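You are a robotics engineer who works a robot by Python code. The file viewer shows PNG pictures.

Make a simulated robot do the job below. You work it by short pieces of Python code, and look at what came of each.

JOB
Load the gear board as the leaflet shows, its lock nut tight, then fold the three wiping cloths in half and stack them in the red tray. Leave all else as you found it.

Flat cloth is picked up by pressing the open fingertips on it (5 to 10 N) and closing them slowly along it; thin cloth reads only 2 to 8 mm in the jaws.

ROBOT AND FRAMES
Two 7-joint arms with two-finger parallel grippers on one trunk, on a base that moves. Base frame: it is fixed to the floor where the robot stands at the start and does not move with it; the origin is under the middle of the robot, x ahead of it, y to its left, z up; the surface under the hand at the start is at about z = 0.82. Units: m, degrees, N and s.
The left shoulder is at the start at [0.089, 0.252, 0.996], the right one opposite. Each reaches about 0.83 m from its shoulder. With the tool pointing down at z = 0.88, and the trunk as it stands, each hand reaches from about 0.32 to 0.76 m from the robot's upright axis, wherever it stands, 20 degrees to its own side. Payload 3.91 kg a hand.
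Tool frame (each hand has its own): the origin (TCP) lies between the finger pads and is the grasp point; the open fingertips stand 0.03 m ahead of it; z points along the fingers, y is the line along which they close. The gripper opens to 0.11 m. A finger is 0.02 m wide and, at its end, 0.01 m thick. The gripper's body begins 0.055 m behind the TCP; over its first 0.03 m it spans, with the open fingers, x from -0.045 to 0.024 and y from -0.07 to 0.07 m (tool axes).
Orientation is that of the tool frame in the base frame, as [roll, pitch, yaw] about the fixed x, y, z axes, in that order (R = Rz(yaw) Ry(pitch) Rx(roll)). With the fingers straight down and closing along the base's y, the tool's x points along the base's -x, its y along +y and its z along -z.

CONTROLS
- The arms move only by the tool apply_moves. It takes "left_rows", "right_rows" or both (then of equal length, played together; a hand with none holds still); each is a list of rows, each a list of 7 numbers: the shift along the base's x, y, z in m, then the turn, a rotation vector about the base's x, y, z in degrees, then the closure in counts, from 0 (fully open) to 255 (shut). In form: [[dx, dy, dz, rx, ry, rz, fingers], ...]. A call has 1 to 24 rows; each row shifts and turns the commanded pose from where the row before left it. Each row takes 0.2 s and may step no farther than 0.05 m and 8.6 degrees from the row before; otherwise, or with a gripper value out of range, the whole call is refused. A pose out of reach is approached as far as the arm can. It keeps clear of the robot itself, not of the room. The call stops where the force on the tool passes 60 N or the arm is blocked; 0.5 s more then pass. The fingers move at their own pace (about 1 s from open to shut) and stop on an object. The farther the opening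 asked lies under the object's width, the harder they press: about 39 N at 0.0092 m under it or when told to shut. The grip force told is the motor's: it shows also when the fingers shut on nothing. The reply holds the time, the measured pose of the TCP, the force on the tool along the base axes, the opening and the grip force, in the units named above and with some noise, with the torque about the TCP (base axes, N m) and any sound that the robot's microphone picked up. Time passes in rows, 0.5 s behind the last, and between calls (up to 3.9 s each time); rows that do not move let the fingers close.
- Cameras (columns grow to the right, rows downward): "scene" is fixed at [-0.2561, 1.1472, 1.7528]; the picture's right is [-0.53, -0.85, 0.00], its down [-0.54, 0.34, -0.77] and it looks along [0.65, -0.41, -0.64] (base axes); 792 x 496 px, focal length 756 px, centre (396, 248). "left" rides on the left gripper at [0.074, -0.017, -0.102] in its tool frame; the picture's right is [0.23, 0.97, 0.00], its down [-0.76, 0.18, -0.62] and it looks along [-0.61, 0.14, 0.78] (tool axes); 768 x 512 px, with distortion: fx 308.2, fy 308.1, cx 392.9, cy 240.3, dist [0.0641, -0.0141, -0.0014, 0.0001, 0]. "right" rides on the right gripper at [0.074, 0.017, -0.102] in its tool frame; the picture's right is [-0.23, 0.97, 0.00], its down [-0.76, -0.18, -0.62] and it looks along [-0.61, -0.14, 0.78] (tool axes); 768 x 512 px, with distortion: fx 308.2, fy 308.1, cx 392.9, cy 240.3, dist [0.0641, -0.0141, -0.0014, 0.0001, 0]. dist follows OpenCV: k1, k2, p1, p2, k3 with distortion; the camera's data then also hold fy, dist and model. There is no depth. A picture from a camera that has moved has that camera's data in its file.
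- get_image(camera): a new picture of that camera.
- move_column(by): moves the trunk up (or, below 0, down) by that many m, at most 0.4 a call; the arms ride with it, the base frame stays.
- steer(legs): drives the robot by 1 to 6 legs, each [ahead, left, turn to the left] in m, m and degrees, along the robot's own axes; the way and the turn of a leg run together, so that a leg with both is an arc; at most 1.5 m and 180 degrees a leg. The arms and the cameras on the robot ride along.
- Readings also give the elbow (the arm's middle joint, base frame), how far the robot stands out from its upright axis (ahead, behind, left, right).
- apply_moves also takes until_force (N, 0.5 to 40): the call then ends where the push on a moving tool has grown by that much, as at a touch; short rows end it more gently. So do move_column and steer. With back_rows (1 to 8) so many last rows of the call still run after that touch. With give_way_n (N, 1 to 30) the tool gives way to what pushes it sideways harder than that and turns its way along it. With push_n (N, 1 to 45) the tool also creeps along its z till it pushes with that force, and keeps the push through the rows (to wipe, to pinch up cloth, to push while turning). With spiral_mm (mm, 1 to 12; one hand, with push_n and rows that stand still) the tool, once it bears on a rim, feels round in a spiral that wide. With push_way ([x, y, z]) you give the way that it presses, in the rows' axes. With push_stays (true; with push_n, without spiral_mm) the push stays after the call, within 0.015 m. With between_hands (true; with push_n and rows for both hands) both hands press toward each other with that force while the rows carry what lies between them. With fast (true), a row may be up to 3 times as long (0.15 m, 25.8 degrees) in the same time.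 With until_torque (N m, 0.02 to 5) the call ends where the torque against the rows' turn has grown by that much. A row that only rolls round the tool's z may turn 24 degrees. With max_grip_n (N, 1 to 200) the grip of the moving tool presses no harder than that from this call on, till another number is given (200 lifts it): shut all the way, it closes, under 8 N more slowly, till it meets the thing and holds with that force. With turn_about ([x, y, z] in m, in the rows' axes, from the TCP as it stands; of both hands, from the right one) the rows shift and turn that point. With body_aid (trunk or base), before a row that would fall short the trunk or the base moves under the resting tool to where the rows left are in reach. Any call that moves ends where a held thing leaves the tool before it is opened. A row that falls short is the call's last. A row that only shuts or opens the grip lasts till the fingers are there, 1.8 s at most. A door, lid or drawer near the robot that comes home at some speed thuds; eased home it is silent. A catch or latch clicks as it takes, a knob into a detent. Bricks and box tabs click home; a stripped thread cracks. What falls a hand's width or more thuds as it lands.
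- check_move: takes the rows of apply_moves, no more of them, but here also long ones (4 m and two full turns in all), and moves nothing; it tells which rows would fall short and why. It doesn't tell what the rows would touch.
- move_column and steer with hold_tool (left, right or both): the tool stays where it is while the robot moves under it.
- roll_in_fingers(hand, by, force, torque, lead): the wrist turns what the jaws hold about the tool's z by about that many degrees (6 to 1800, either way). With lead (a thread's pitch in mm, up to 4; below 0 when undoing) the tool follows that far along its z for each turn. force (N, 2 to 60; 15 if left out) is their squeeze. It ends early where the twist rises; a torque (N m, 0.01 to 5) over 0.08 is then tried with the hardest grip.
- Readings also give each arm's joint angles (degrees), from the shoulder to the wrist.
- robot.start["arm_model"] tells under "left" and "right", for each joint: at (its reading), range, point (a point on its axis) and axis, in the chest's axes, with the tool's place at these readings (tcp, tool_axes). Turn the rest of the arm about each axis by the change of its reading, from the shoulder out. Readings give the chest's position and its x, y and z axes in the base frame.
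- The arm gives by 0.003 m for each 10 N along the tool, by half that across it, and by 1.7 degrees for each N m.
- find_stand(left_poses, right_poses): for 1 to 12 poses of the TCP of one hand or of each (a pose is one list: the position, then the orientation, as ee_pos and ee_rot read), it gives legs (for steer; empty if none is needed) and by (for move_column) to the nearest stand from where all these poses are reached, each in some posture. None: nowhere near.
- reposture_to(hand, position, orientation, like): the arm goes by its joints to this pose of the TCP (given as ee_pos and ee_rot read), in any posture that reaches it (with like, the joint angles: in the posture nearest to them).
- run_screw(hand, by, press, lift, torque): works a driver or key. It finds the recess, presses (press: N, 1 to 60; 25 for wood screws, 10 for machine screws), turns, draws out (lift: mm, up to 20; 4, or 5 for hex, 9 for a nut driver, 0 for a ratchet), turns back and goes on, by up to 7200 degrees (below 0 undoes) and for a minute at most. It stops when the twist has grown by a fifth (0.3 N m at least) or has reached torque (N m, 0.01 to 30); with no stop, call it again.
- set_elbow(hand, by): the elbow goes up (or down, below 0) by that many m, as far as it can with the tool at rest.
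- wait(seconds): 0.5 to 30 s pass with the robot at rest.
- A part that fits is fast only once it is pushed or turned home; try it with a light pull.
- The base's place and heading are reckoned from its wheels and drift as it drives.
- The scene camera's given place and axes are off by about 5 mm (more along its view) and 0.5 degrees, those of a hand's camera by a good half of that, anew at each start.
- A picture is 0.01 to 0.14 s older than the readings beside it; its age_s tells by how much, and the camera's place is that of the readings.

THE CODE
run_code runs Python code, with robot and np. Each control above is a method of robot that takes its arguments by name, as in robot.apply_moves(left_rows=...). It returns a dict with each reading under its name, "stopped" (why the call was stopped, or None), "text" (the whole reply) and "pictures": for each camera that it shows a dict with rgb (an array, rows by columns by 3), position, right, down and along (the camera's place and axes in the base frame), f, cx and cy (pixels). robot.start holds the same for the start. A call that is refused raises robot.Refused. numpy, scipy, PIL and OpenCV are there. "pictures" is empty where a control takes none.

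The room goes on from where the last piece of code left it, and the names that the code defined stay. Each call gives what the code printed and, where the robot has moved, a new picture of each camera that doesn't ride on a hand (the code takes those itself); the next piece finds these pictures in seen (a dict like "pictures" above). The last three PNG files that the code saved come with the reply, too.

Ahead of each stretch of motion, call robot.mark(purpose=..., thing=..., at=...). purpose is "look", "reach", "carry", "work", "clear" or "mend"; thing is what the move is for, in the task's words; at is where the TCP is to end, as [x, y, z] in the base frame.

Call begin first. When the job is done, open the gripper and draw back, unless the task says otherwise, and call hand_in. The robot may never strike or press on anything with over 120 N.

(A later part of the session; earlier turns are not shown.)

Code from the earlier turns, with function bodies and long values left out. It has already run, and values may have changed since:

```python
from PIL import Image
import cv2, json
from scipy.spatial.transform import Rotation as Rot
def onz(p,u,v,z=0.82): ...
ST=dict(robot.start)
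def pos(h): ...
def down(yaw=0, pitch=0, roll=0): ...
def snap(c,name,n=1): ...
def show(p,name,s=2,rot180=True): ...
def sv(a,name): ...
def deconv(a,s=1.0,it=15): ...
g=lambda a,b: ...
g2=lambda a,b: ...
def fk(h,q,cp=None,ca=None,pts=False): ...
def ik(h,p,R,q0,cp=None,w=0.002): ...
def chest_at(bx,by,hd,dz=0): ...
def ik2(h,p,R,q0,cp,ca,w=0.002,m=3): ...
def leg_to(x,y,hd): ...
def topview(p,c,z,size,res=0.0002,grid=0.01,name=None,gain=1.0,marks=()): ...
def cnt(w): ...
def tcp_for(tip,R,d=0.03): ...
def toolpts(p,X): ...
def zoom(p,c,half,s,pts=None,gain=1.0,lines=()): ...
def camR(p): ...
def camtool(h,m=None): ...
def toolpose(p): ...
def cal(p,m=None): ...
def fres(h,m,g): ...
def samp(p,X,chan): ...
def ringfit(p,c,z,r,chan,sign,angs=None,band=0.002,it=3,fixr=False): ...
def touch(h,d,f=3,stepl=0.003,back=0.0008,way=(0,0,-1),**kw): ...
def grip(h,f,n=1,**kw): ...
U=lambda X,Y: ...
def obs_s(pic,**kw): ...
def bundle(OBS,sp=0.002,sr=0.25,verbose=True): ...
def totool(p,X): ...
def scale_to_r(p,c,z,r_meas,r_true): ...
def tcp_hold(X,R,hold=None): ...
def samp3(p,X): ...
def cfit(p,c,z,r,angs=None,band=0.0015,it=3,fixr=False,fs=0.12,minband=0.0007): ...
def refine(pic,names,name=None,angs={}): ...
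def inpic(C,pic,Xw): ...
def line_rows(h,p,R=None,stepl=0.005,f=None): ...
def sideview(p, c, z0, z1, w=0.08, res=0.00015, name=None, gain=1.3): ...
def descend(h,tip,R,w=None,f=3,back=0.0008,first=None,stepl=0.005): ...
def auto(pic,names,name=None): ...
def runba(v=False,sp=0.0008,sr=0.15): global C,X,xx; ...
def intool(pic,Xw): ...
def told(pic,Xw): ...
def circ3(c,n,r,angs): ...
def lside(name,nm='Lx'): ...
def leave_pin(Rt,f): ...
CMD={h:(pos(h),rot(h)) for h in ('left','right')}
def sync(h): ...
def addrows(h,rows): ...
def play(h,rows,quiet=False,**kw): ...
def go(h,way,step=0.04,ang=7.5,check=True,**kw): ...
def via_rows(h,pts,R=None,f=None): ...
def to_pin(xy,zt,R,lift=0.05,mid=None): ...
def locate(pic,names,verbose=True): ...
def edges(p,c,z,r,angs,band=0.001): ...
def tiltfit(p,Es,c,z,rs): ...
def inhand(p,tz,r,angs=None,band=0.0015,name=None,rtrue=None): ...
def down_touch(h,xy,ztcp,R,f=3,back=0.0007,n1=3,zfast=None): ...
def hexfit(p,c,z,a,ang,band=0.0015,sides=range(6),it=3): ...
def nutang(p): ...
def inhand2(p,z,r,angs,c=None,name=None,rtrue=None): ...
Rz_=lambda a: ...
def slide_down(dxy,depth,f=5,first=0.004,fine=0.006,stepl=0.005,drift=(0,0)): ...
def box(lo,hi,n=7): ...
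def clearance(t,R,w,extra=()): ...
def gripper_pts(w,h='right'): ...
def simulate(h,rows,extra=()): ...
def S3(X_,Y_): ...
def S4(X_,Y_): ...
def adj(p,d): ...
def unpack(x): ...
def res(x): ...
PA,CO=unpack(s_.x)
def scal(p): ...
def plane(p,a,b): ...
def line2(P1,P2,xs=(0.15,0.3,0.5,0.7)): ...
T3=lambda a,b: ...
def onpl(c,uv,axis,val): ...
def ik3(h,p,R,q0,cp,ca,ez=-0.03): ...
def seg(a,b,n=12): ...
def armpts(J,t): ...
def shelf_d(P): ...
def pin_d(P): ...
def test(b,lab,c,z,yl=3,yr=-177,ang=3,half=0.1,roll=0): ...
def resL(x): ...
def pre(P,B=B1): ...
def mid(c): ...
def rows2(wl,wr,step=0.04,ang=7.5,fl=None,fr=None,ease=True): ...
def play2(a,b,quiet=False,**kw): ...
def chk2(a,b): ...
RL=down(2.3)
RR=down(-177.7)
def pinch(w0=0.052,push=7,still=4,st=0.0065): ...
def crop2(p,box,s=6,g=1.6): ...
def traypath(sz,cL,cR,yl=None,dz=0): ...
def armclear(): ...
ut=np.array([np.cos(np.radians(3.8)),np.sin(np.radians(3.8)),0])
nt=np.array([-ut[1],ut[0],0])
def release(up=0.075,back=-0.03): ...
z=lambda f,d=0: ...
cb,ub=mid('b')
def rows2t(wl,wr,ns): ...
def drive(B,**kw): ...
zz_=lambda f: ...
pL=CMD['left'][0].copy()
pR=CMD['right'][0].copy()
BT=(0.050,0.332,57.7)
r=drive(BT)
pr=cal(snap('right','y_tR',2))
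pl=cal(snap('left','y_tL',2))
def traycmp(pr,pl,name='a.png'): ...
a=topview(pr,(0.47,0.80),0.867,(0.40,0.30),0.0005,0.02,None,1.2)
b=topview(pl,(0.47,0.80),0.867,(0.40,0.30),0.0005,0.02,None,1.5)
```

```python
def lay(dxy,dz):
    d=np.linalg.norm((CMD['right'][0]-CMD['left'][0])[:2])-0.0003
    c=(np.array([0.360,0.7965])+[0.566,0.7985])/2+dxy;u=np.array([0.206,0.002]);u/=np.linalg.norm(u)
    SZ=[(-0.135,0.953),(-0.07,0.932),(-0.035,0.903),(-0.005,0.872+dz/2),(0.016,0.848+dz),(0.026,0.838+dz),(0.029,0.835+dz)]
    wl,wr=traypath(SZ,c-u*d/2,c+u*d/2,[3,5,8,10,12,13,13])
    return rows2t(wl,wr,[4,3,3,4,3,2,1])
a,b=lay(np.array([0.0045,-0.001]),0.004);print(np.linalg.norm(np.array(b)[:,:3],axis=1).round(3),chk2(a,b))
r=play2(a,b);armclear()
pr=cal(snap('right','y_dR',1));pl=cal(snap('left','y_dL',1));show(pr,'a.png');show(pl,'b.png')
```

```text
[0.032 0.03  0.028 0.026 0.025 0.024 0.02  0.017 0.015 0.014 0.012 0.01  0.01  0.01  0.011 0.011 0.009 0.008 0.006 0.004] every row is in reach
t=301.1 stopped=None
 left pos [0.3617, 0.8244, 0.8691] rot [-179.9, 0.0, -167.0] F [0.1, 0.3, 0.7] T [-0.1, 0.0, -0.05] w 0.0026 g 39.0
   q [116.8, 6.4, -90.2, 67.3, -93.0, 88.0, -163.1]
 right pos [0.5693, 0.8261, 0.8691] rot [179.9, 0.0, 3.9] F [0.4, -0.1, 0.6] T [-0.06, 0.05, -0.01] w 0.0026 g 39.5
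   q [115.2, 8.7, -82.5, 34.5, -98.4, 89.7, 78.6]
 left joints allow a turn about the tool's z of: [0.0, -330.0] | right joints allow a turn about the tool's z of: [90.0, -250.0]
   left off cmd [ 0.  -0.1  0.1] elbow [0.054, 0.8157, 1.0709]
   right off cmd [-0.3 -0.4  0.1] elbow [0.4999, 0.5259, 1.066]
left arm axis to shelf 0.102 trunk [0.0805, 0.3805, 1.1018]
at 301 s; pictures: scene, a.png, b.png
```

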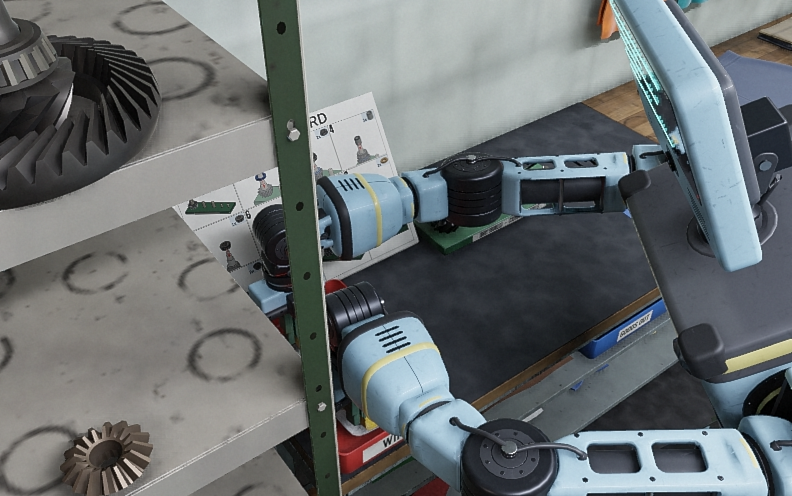

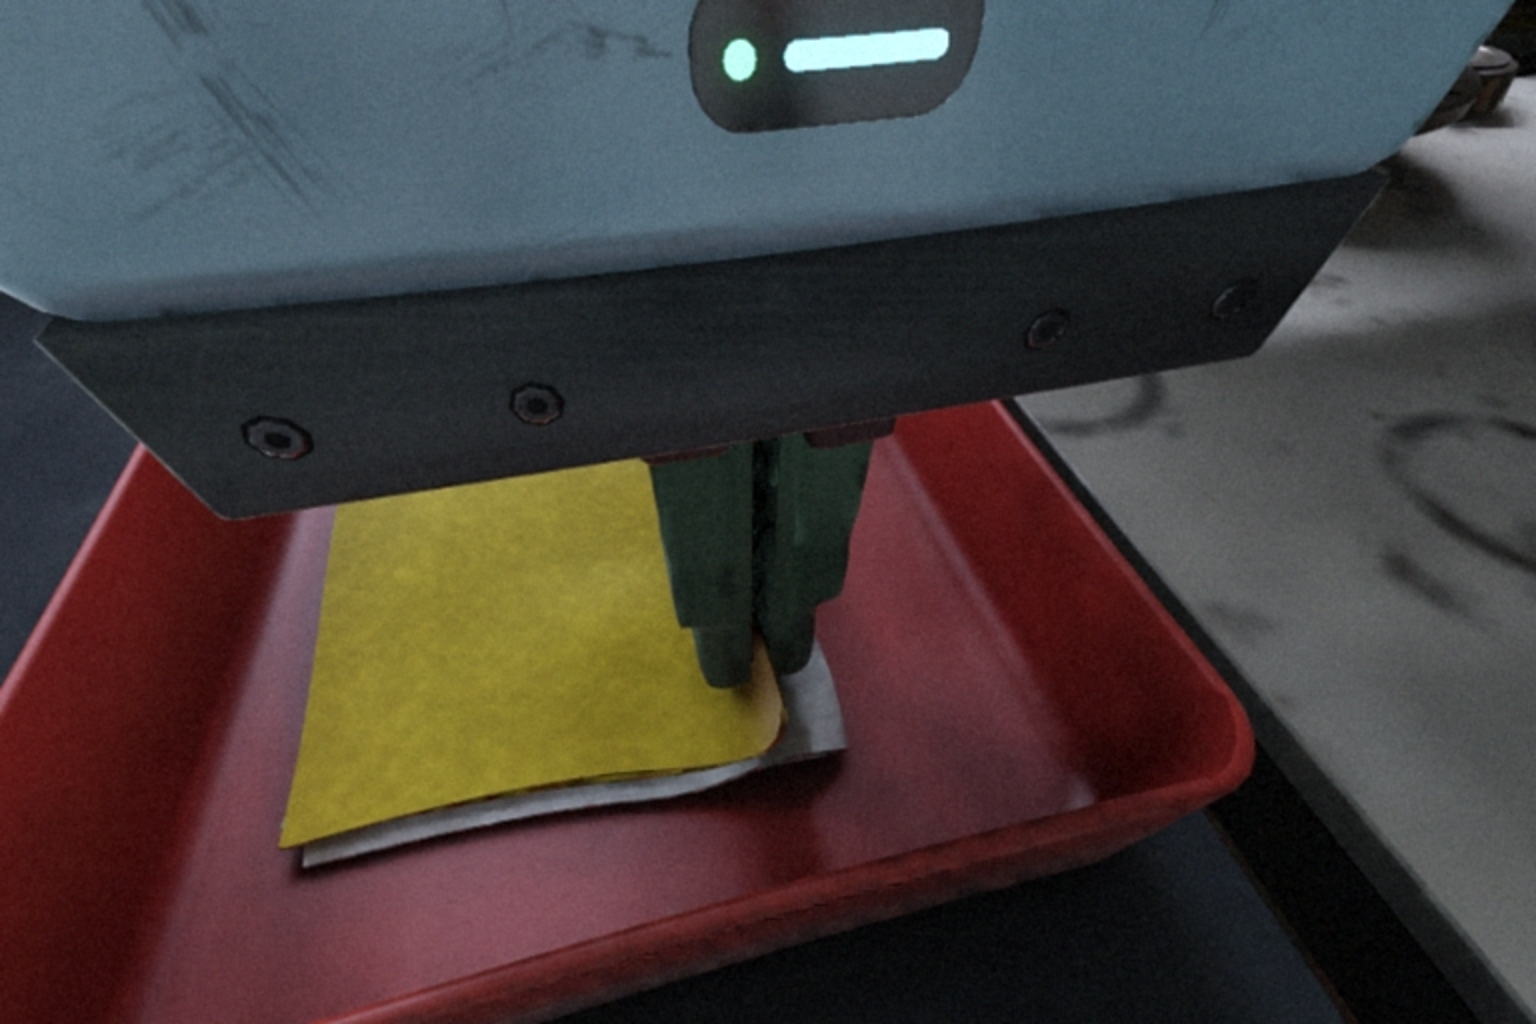

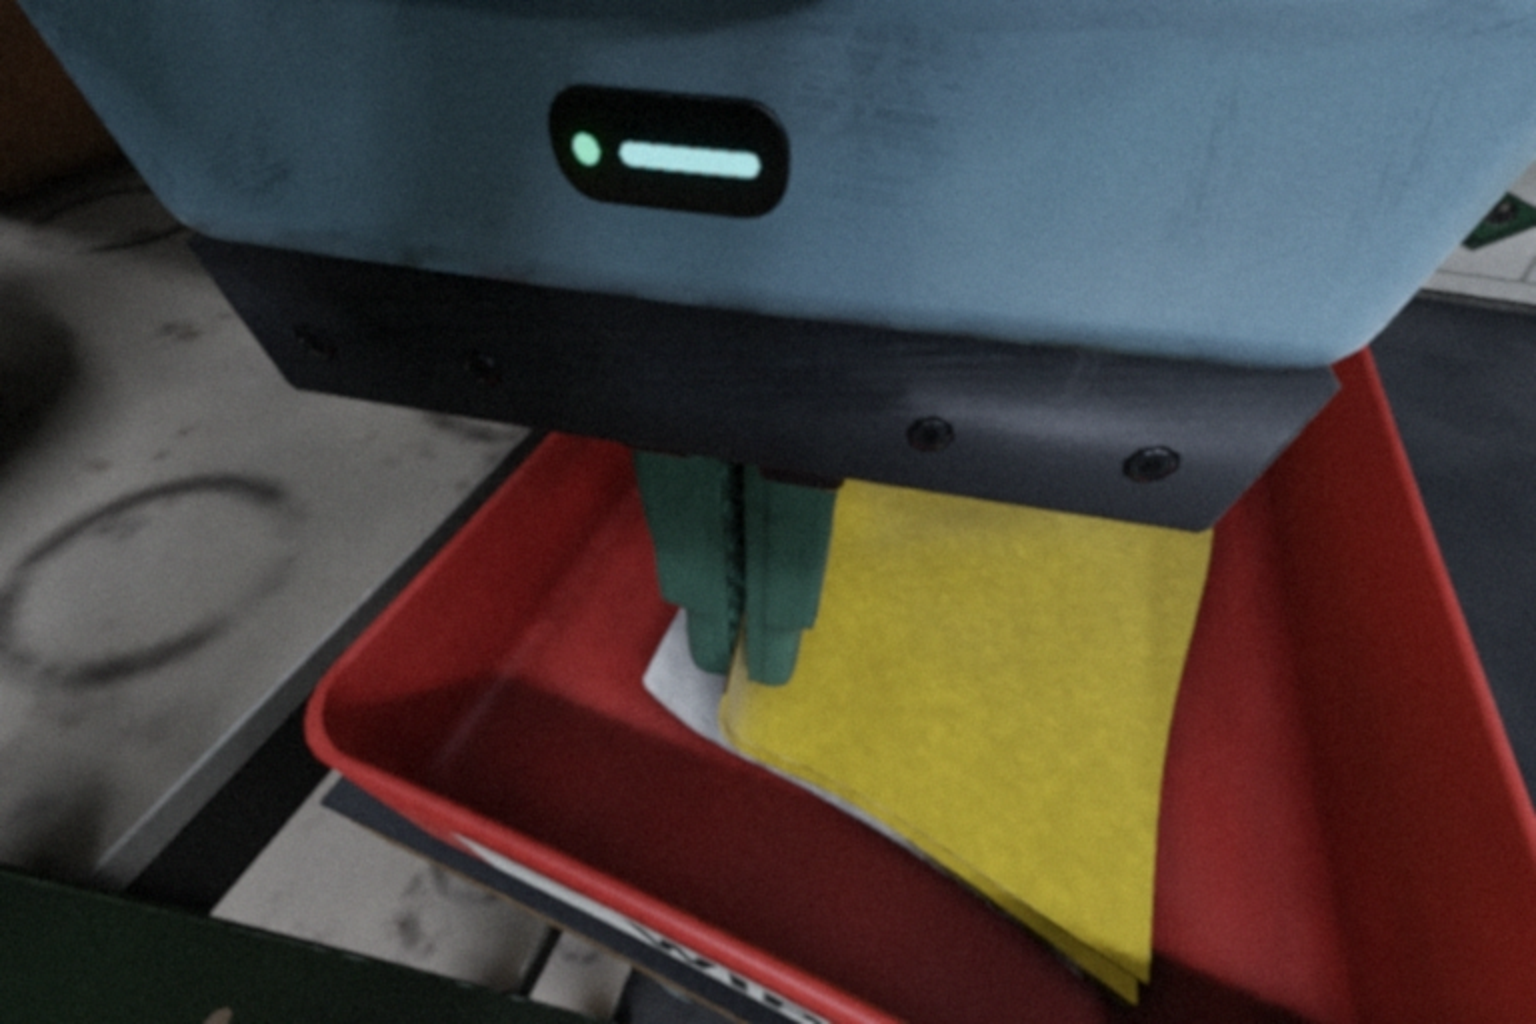

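```python
B3=(0.086,-0.224,57.4);b0=ST['robot x, y, heading'];sh=np.array([B3[0]-b0[0],B3[1]-b0[1],0])
W0=0.060;F=cnt(W0)
hL=np.r_[(cb-ub*0.096+[-0.005,0.003,0])[:2],0.938]-sh;hR=np.r_[(cb+ub*0.104+[0.006,-0.005,0])[:2],0.938]-sh;print(hL,hR)
def release_to(hL,hR,F,RLe=RL,RRe=RR):
    W=[]
    for h,he,Re in (('left',hL,RLe),('right',hR,RRe)):
        p0,R0_=CMD[h];tip=p0+R0_.apply([0,0,0.03]);rr=lambda a:Rot.from_rotvec(ut*a,degrees=True)*R0_
        w=[(tip+nt*0.008+[0,0,0.001],rr(1.5),cnt(0.02)),(tip+nt*0.022+[0,0,0.010],rr(5),cnt(0.02)),(tip+nt*0.020+[0,0,0.035],rr(4),cnt(0.022)),(tip-nt*0.03+[0,0,0.068],rr(0),cnt(0.035))]
        w=[(tcp_for(t,R1),R1,f) for t,R1,f in w]
        d=np.array(he)-w[-1][0];w+=[(np.array(he)-d/np.linalg.norm(d)*0.015,Re,F),(he,Re,F)];W.append(w)
    n=int(np.ceil(np.linalg.norm(d)/0.038))
    return rows2t(W[0],W[1],[2,2,2,2,n,1])
a,b=release_to(hL,hR,F);print(np.linalg.norm(np.array(b)[:,:3],axis=1).round(3),chk2(a,b))
robot.mark(purpose='clear',thing='yellow wiping cloth',at=[float(x) for x in hR])
r=play2(a,b)
s=scal(snap('scene','s_y3',3));Image.fromarray(s['rgb']).crop((250,260,470,490)).resize((880,920),Image.BICUBIC).save('c.png')
pr=cal(snap('right','y_eR',2));pl=cal(snap('left','y_eL',2));show(pr,'a.png');show(pl,'b.png')
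```

```text
[0.3655 0.5299 0.938 ] [0.5764 0.5292 0.938 ]
[0.003 0.004 0.008 0.008 0.011 0.014 0.027 0.033 0.029 0.033 0.036 0.036 0.035 0.033 0.028 0.022 0.015] every row is in reach
t=304.9 stopped=None
 left pos [0.3649, 0.5293, 0.9377] rot [179.8, 0.0, -177.4] F [0.1, 0.4, -0.3] T [-0.07, 0.0, 0.0] w 0.0597 g 0.1
   q [122.9, -13.5, -86.6, 92.0, -87.4, 92.8, -128.8]
 right pos [0.5763, 0.5286, 0.938] rot [-179.7, 0.0, 2.5] F [-0.1, 0.6, -0.3] T [-0.06, -0.02, 0.0] w 0.0594 g 0.0
   q [113.8, 67.2, -76.5, 116.9, -88.8, 97.7, 104.1]
 left joints allow a turn about the tool's z of: [40.0, -130.0] | right joints allow a turn about the tool's z of: [60.0, -270.0]
   left off cmd [-0.6 -0.6 -0.3] elbow [0.14, 0.7389, 1.112]
   right off cmd [-0.1 -0.6  0. ] elbow [0.6339, 0.228, 1.0849]
at 305 s; pictures: scene, c.png, a.png, b.png
```

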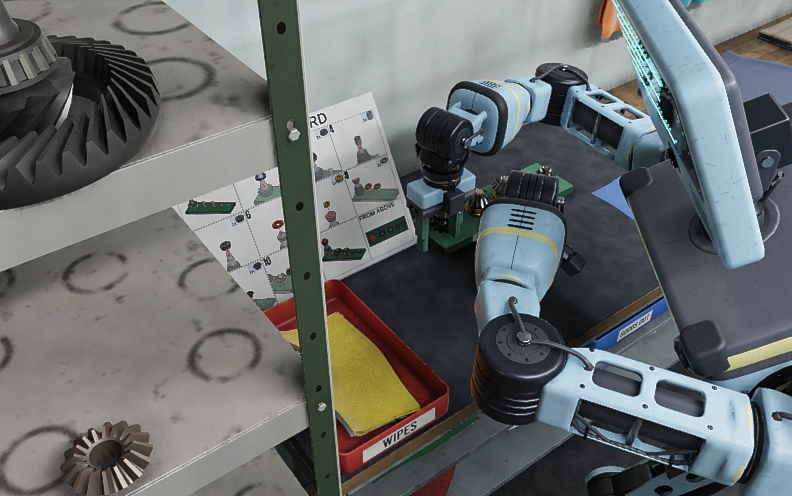

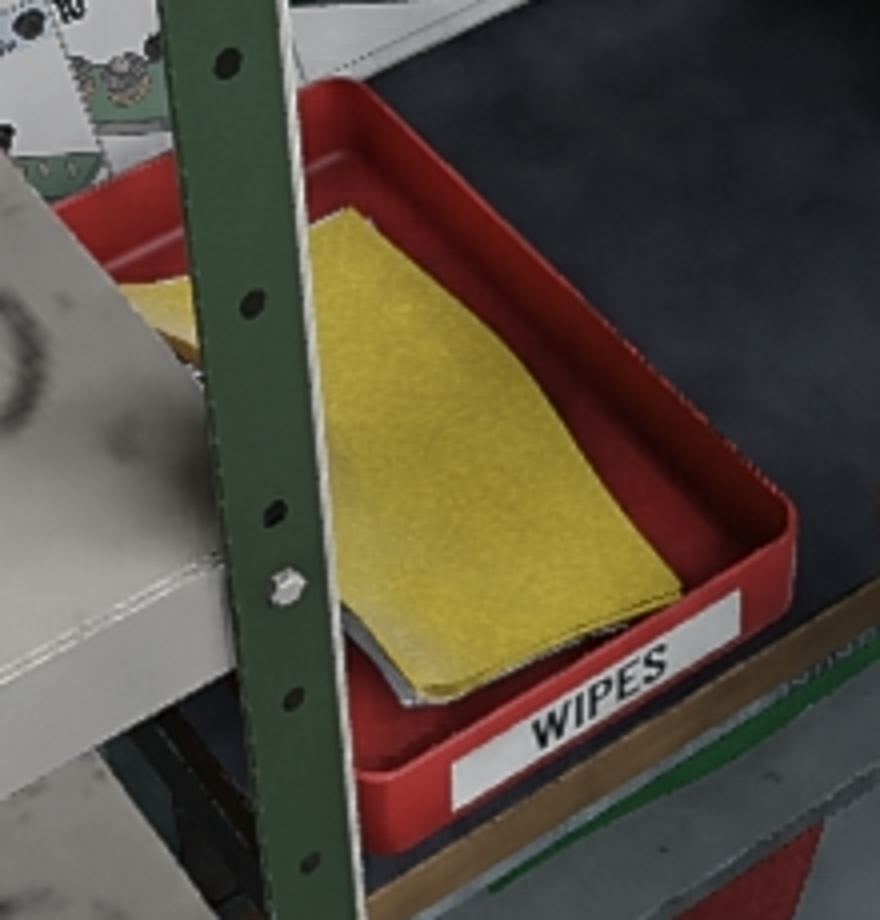

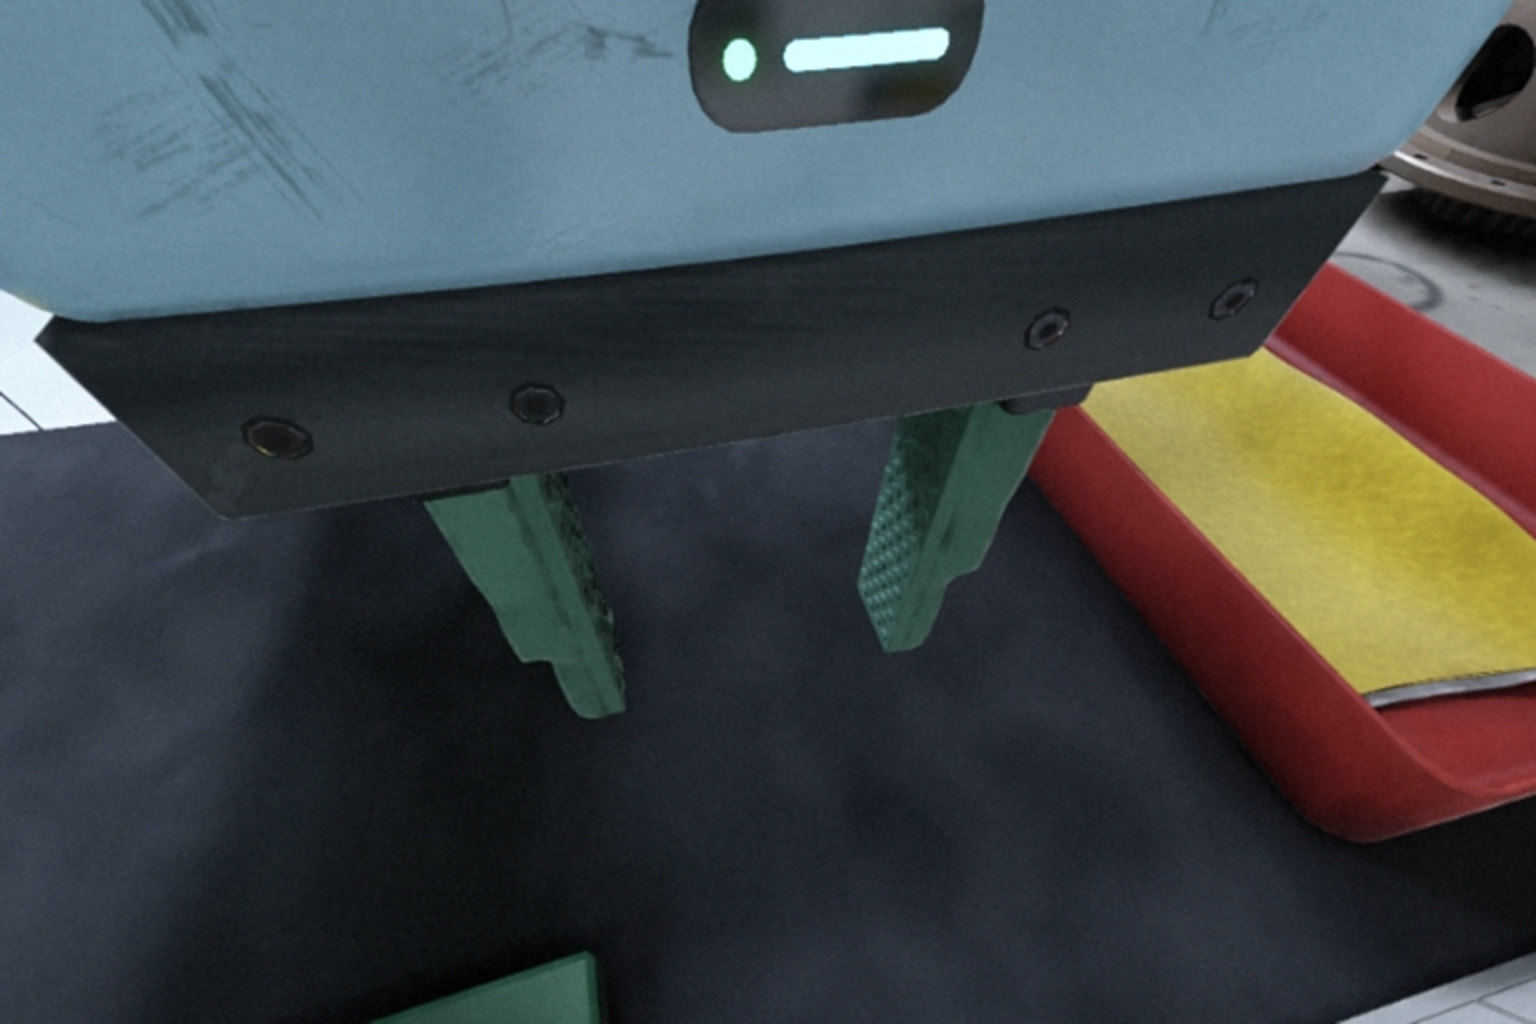

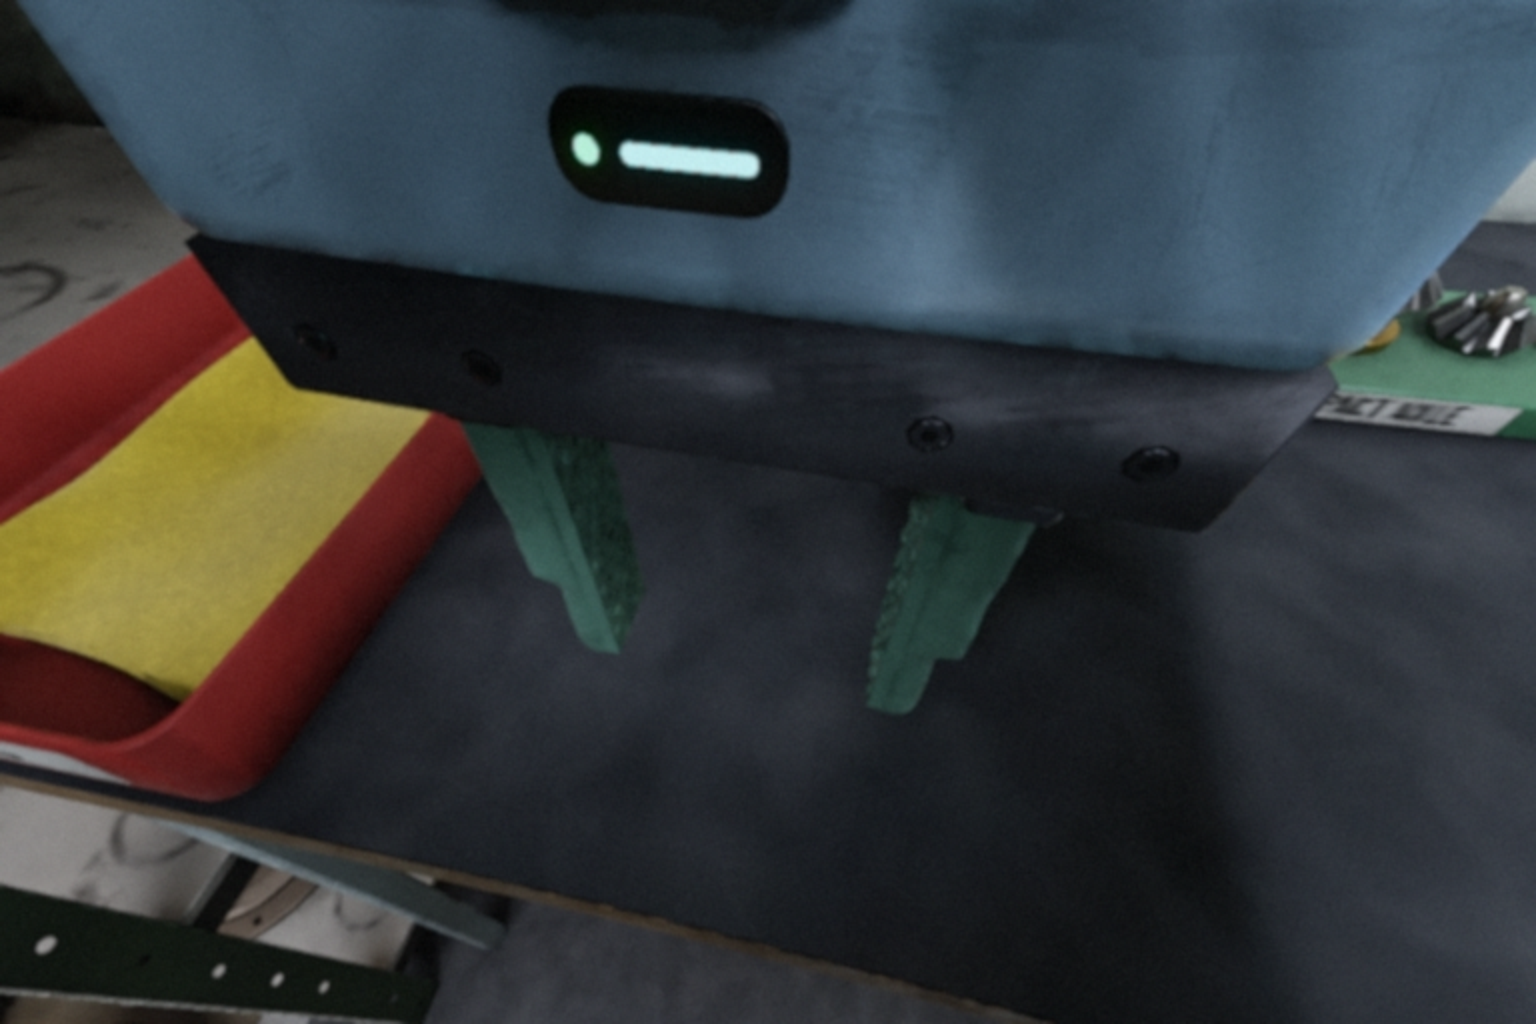

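```python
robot.mark(purpose='reach',thing='blue wiping cloth',at=[float(x) for x in hR+sh])
r=drive(B3)
pr=cal(snap('right','b_hR',3));pl=cal(snap('left','b_hL',3));show(pr,'a.png');show(pl,'b.png')
```

```text
t=308.6 stopped=None
 left pos [0.3966, -0.047, 0.9377] rot [-180.0, 0.0, -178.0] F [0.0, 0.5, 0.4] T [-0.06, 0.0, 0.0] w 0.0597 g 0.0
   q [122.8, -13.4, -86.5, 92.1, -87.3, 92.7, -129.2]
 right pos [0.6078, -0.0483, 0.9382] rot [-179.9, 0.0, 2.2] F [0.0, 0.4, -0.3] T [-0.05, -0.01, 0.0] w 0.0594 g 0.1
   q [113.8, 67.1, -76.5, 116.7, -88.7, 97.8, 104.0]
 
[0.0814, -0.2413, 56.8]
at 309 s; pictures: scene, a.png, b.png
```

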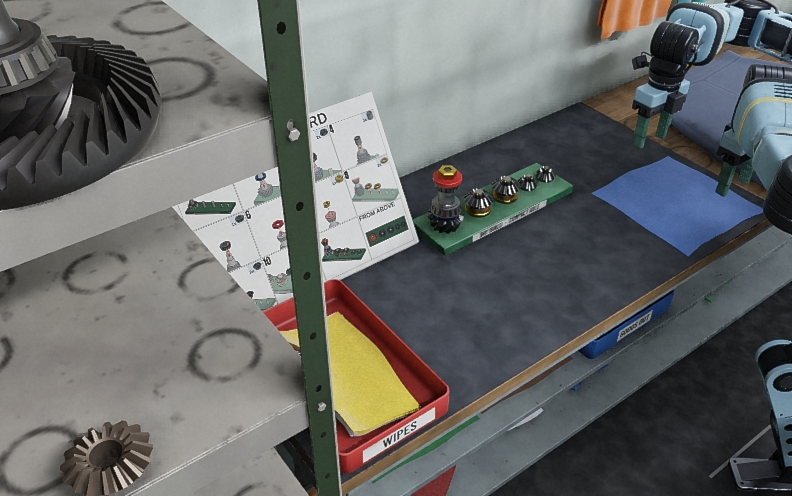

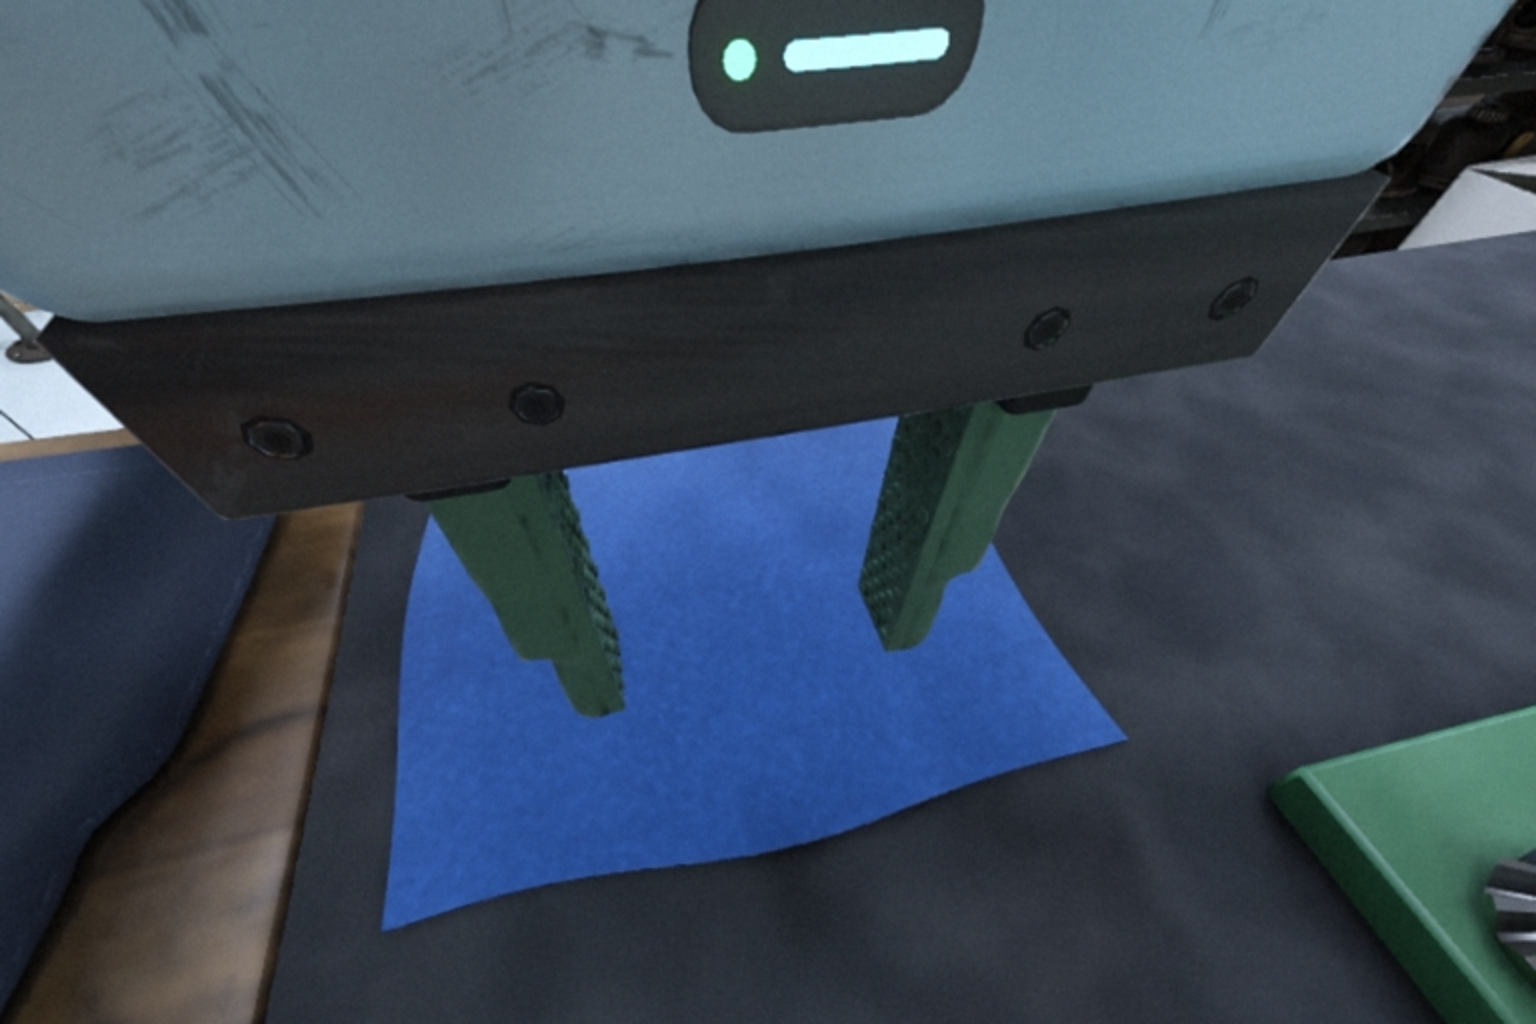

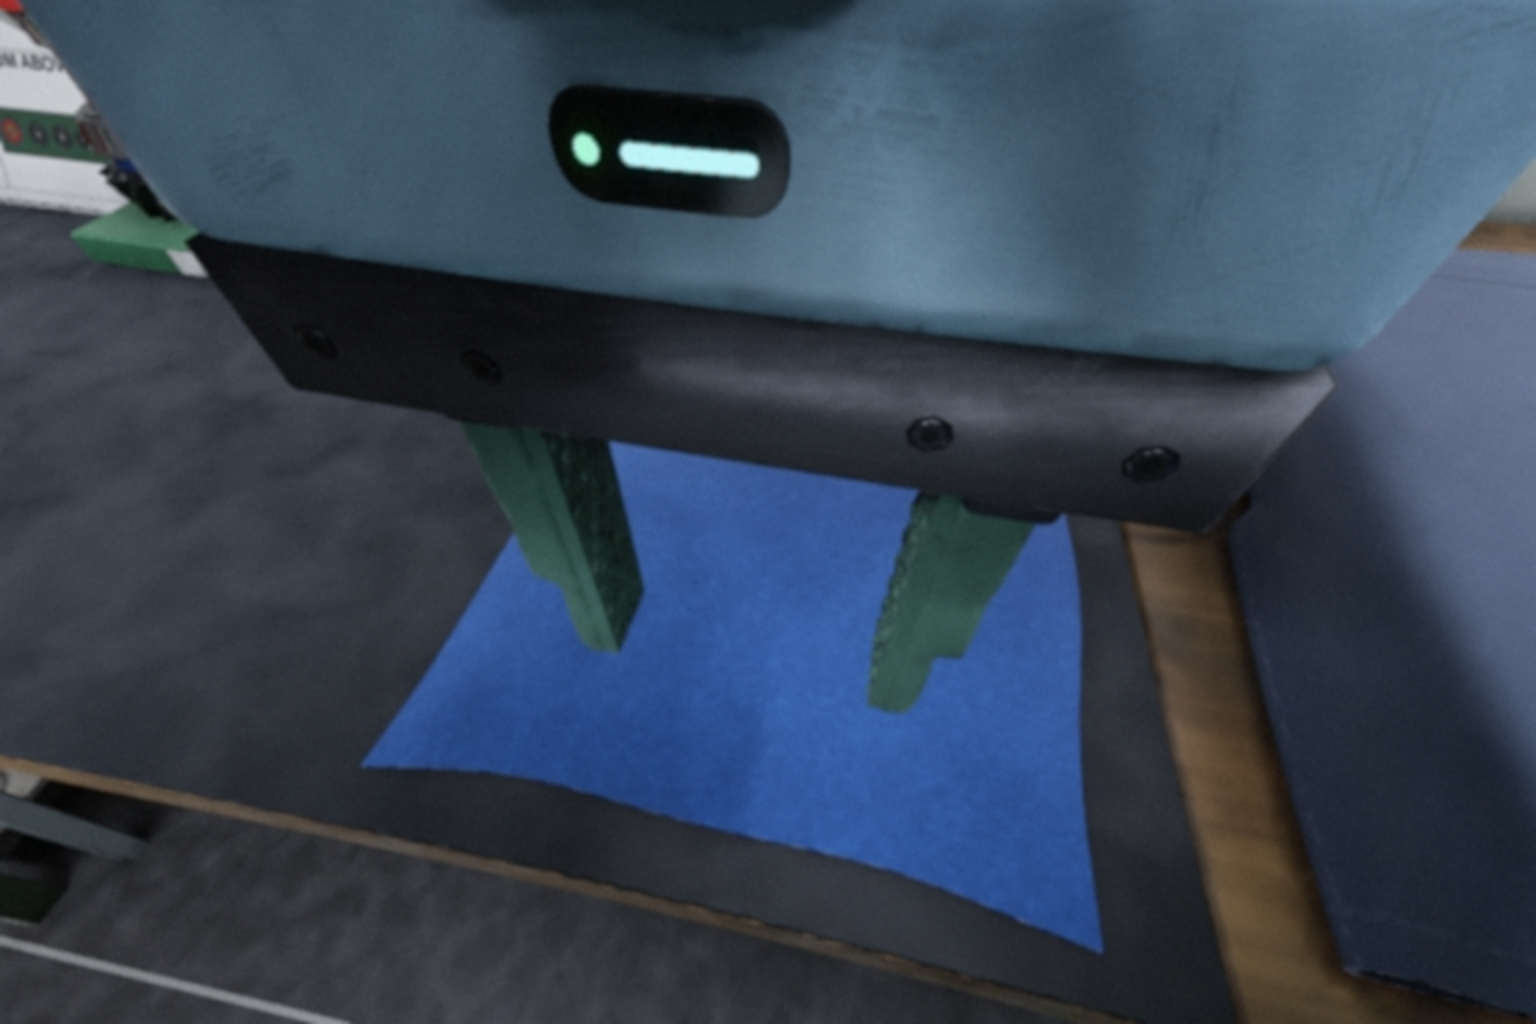

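```python
cF=np.array([onz(pr,*U(*xy),0.8215) for xy in [(382,932),(1128,740)]]);cN=np.array([onz(pl,*U(*xy),0.8215) for xy in [(1103,953),(361,767)]])
print('far',cF,np.linalg.norm(cF[0]-cF[1]),'near',cN,np.linalg.norm(cN[0]-cN[1]))
print('drift R',cF.mean(0)-(CO['bFR']+CO['bFL'])/2,'L',cN.mean(0)-(CO['bNR']+CO['bNL'])/2)
gR=np.r_[cF.mean(0)[:2]+[-0.0218,-0.0022],0.858];gL=np.r_[cN.mean(0)[:2]+[0.0315,0.0005],0.858];print(gL,gR)
assert np.linalg.norm(gR[:2]-pos('right')[:2])<0.02 and np.linalg.norm(gL[:2]-pos('left')[:2])<0.02
robot.mark(purpose='reach',thing='blue wiping cloth',at=[float(gR[0]),float(gR[1]),0.852])
a,b=rows2([(gL,down(2.0),F)],[(gR,down(-178.0),F)],0.025)
print(len(a),chk2(a,b))
r=play2(a,b,quiet=True)
robot.mark(purpose='work',thing='blue wiping cloth',at=[float(gR[0]),float(gR[1]),0.850])
rows=[zz_(F)]*5+[zz_(cnt(w)) for w in np.arange(W0-0.005,0.013,-0.005)]+[zz_(255)]*2
r=play2(rows,rows,push_n=8.5)
pr=cal(snap('right','b_gR',1));pl=cal(snap('left','b_gL',1));show(pr,'a.png');show(pl,'b.png')
```

```text
far [[ 0.6319 -0.1626  0.8215]
 [ 0.6242  0.0855  0.8215]] 0.2481659463824236 near [[ 0.37   -0.1604  0.8215]
 [ 0.3612  0.087   0.8215]] 0.24756654137056397
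drift R [ 0.0008 -0.0128  0.    ] L [-0.01   -0.0017  0.    ]
[ 0.3971 -0.0362  0.858 ] [ 0.6063 -0.0408  0.858 ]
5 every row is in reach
t=315.6 stopped=None
 left pos [0.3972, -0.0382, 0.8502] rot [-179.9, 0.4, -178.0] F [0.8, -1.7, 9.3] T [-0.03, 0.06, 0.03] w 0.0026 g 39.3
   q [115.2, -12.3, -95.4, 91.6, -95.1, 85.4, -130.6]
 right pos [0.6059, -0.0408, 0.8508] rot [-179.5, -0.2, 1.8] F [0.2, 1.1, 7.1] T [-0.04, -0.1, 0.01] w 0.0026 g 39.9
   q [103.7, 65.6, -80.1, 115.3, -98.5, 87.9, 104.2]
 left joints allow a turn about the tool's z of: [40.0, -310.0] | right joints allow a turn about the tool's z of: [70.0, -270.0]
   left off cmd [0. 0. 0.] elbow [0.167, 0.1679, 1.065]
   right off cmd [0. 0. 0.] elbow [0.662, -0.3449, 1.0538]
at 316 s; pictures: scene, a.png, b.png
```

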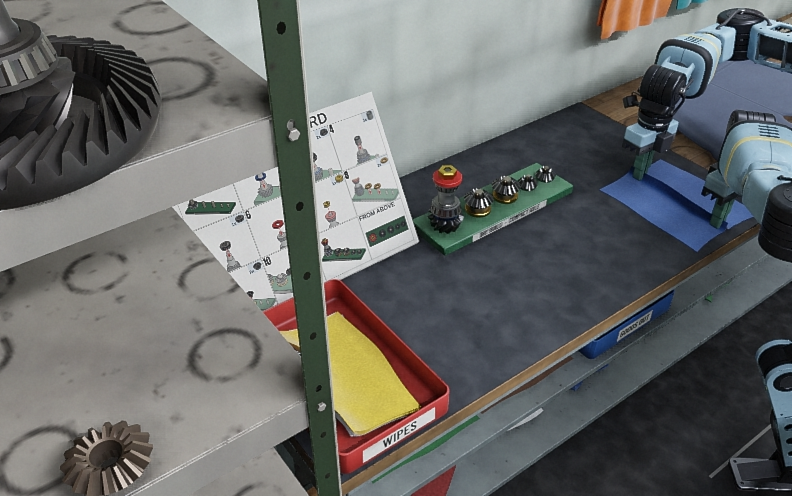

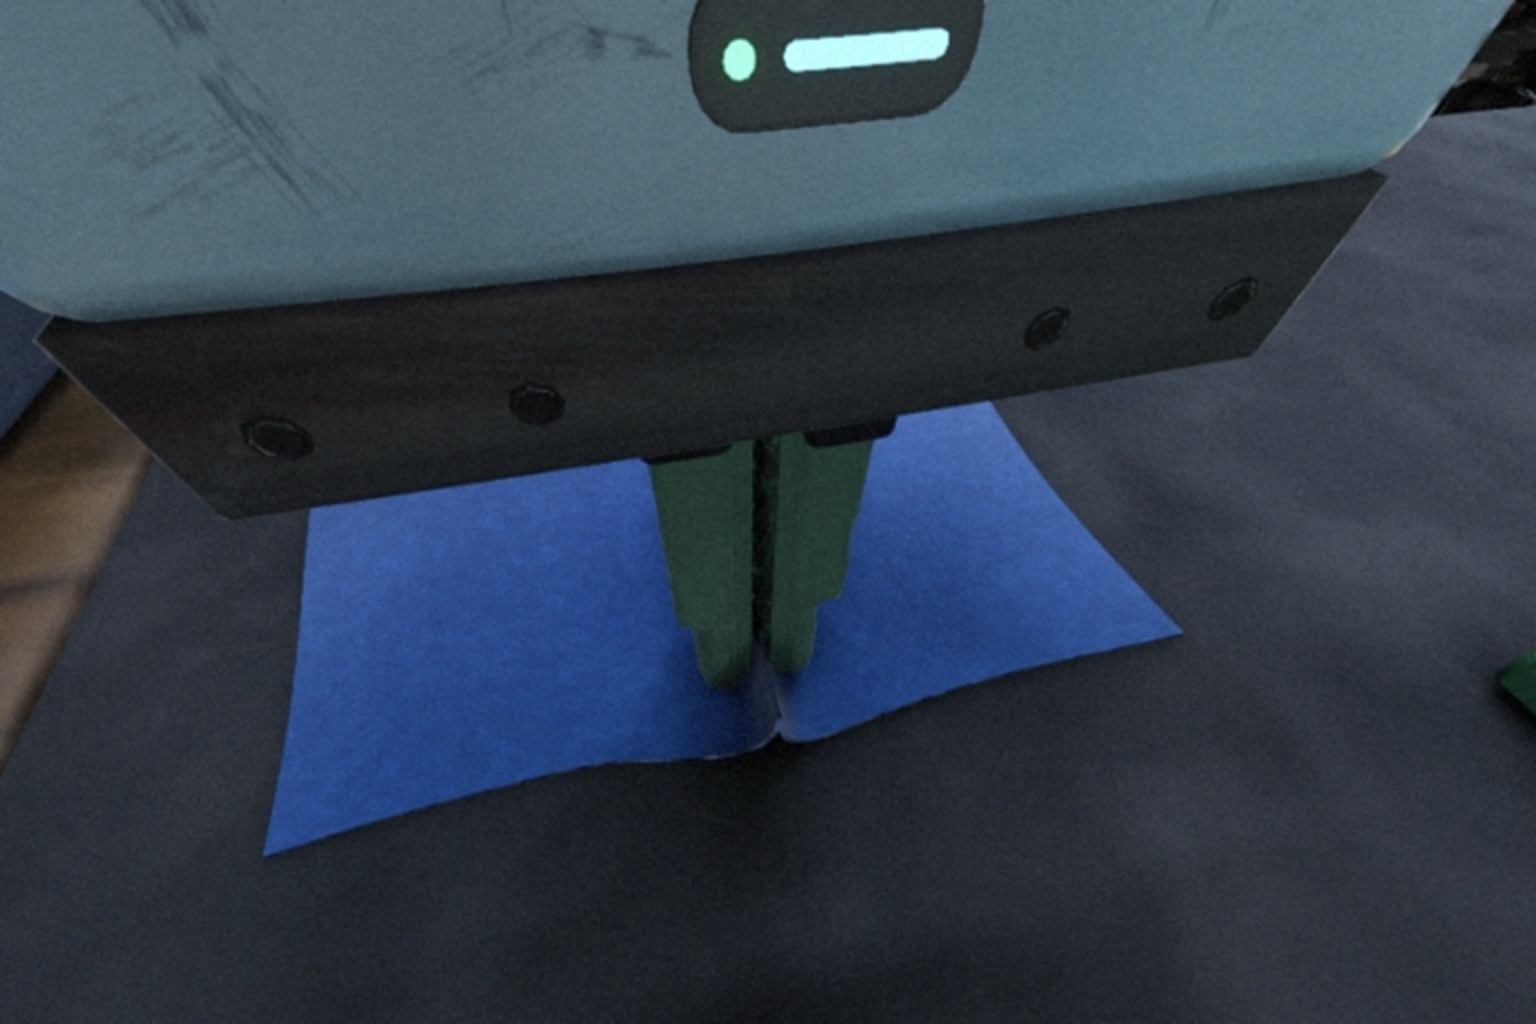

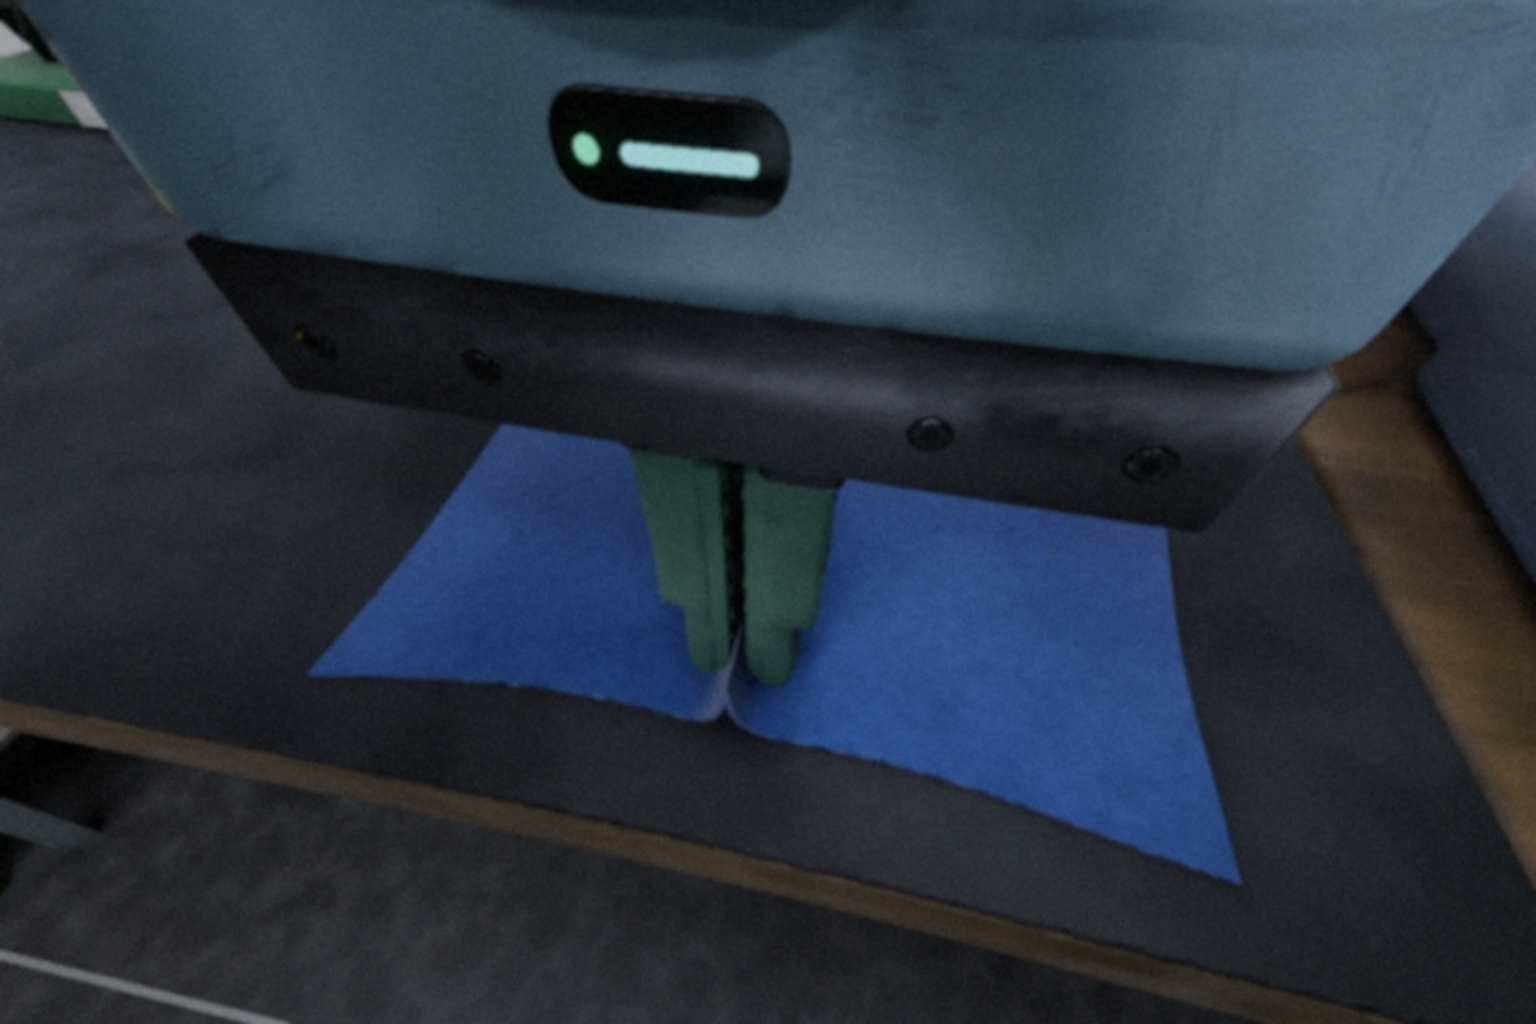

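```python
pL=CMD['left'][0].copy();pR=CMD['right'][0].copy()
robot.mark(purpose='work',thing='blue wiping cloth',at=[0.605,-0.02,1.0])
a,b=rows2([(pL+[0.0003,0,0.093],RL,255),(pL+[0.0003,0.02,0.153],RL,255)],[(pR+[-0.0005,0,0.093],RR,255),(pR+[-0.0007,0.021,0.153],RR,255)],0.025)
print(len(a),chk2(a,b))
r=play2(a,b)
pr=cal(snap('right','b_lR',1));pl=cal(snap('left','b_lL',1));show(pr,'a.png');show(pl,'b.png')
```

```text
8 every row is in reach
t=317.8 stopped=None
 left pos [0.3978, -0.0165, 0.9997] rot [-180.0, -0.3, -177.9] F [0.4, 0.4, 0.1] T [-0.04, 0.01, 0.0] w 0.0026 g 39.2
   q [128.3, -10.7, -80.3, 89.0, -82.1, 98.5, -133.8]
 right pos [0.6054, -0.0202, 0.9993] rot [179.6, 0.1, 2.3] F [-0.2, -0.1, -0.6] T [0.01, -0.02, 0.0] w 0.0026 g 38.9
   q [120.4, 60.0, -72.9, 109.8, -83.8, 106.5, 105.3]
 left joints allow a turn about the tool's z of: [30.0, -180.0] | right joints allow a turn about the tool's z of: [60.0, -270.0]
   left off cmd [ 0.3  1.7 -3.5] elbow [0.1599, 0.173, 1.141]
   right off cmd [ 0.2 -0.4 -4.5] elbow [0.6662, -0.3081, 1.101]
at 318 s; pictures: scene, a.png, b.png
```

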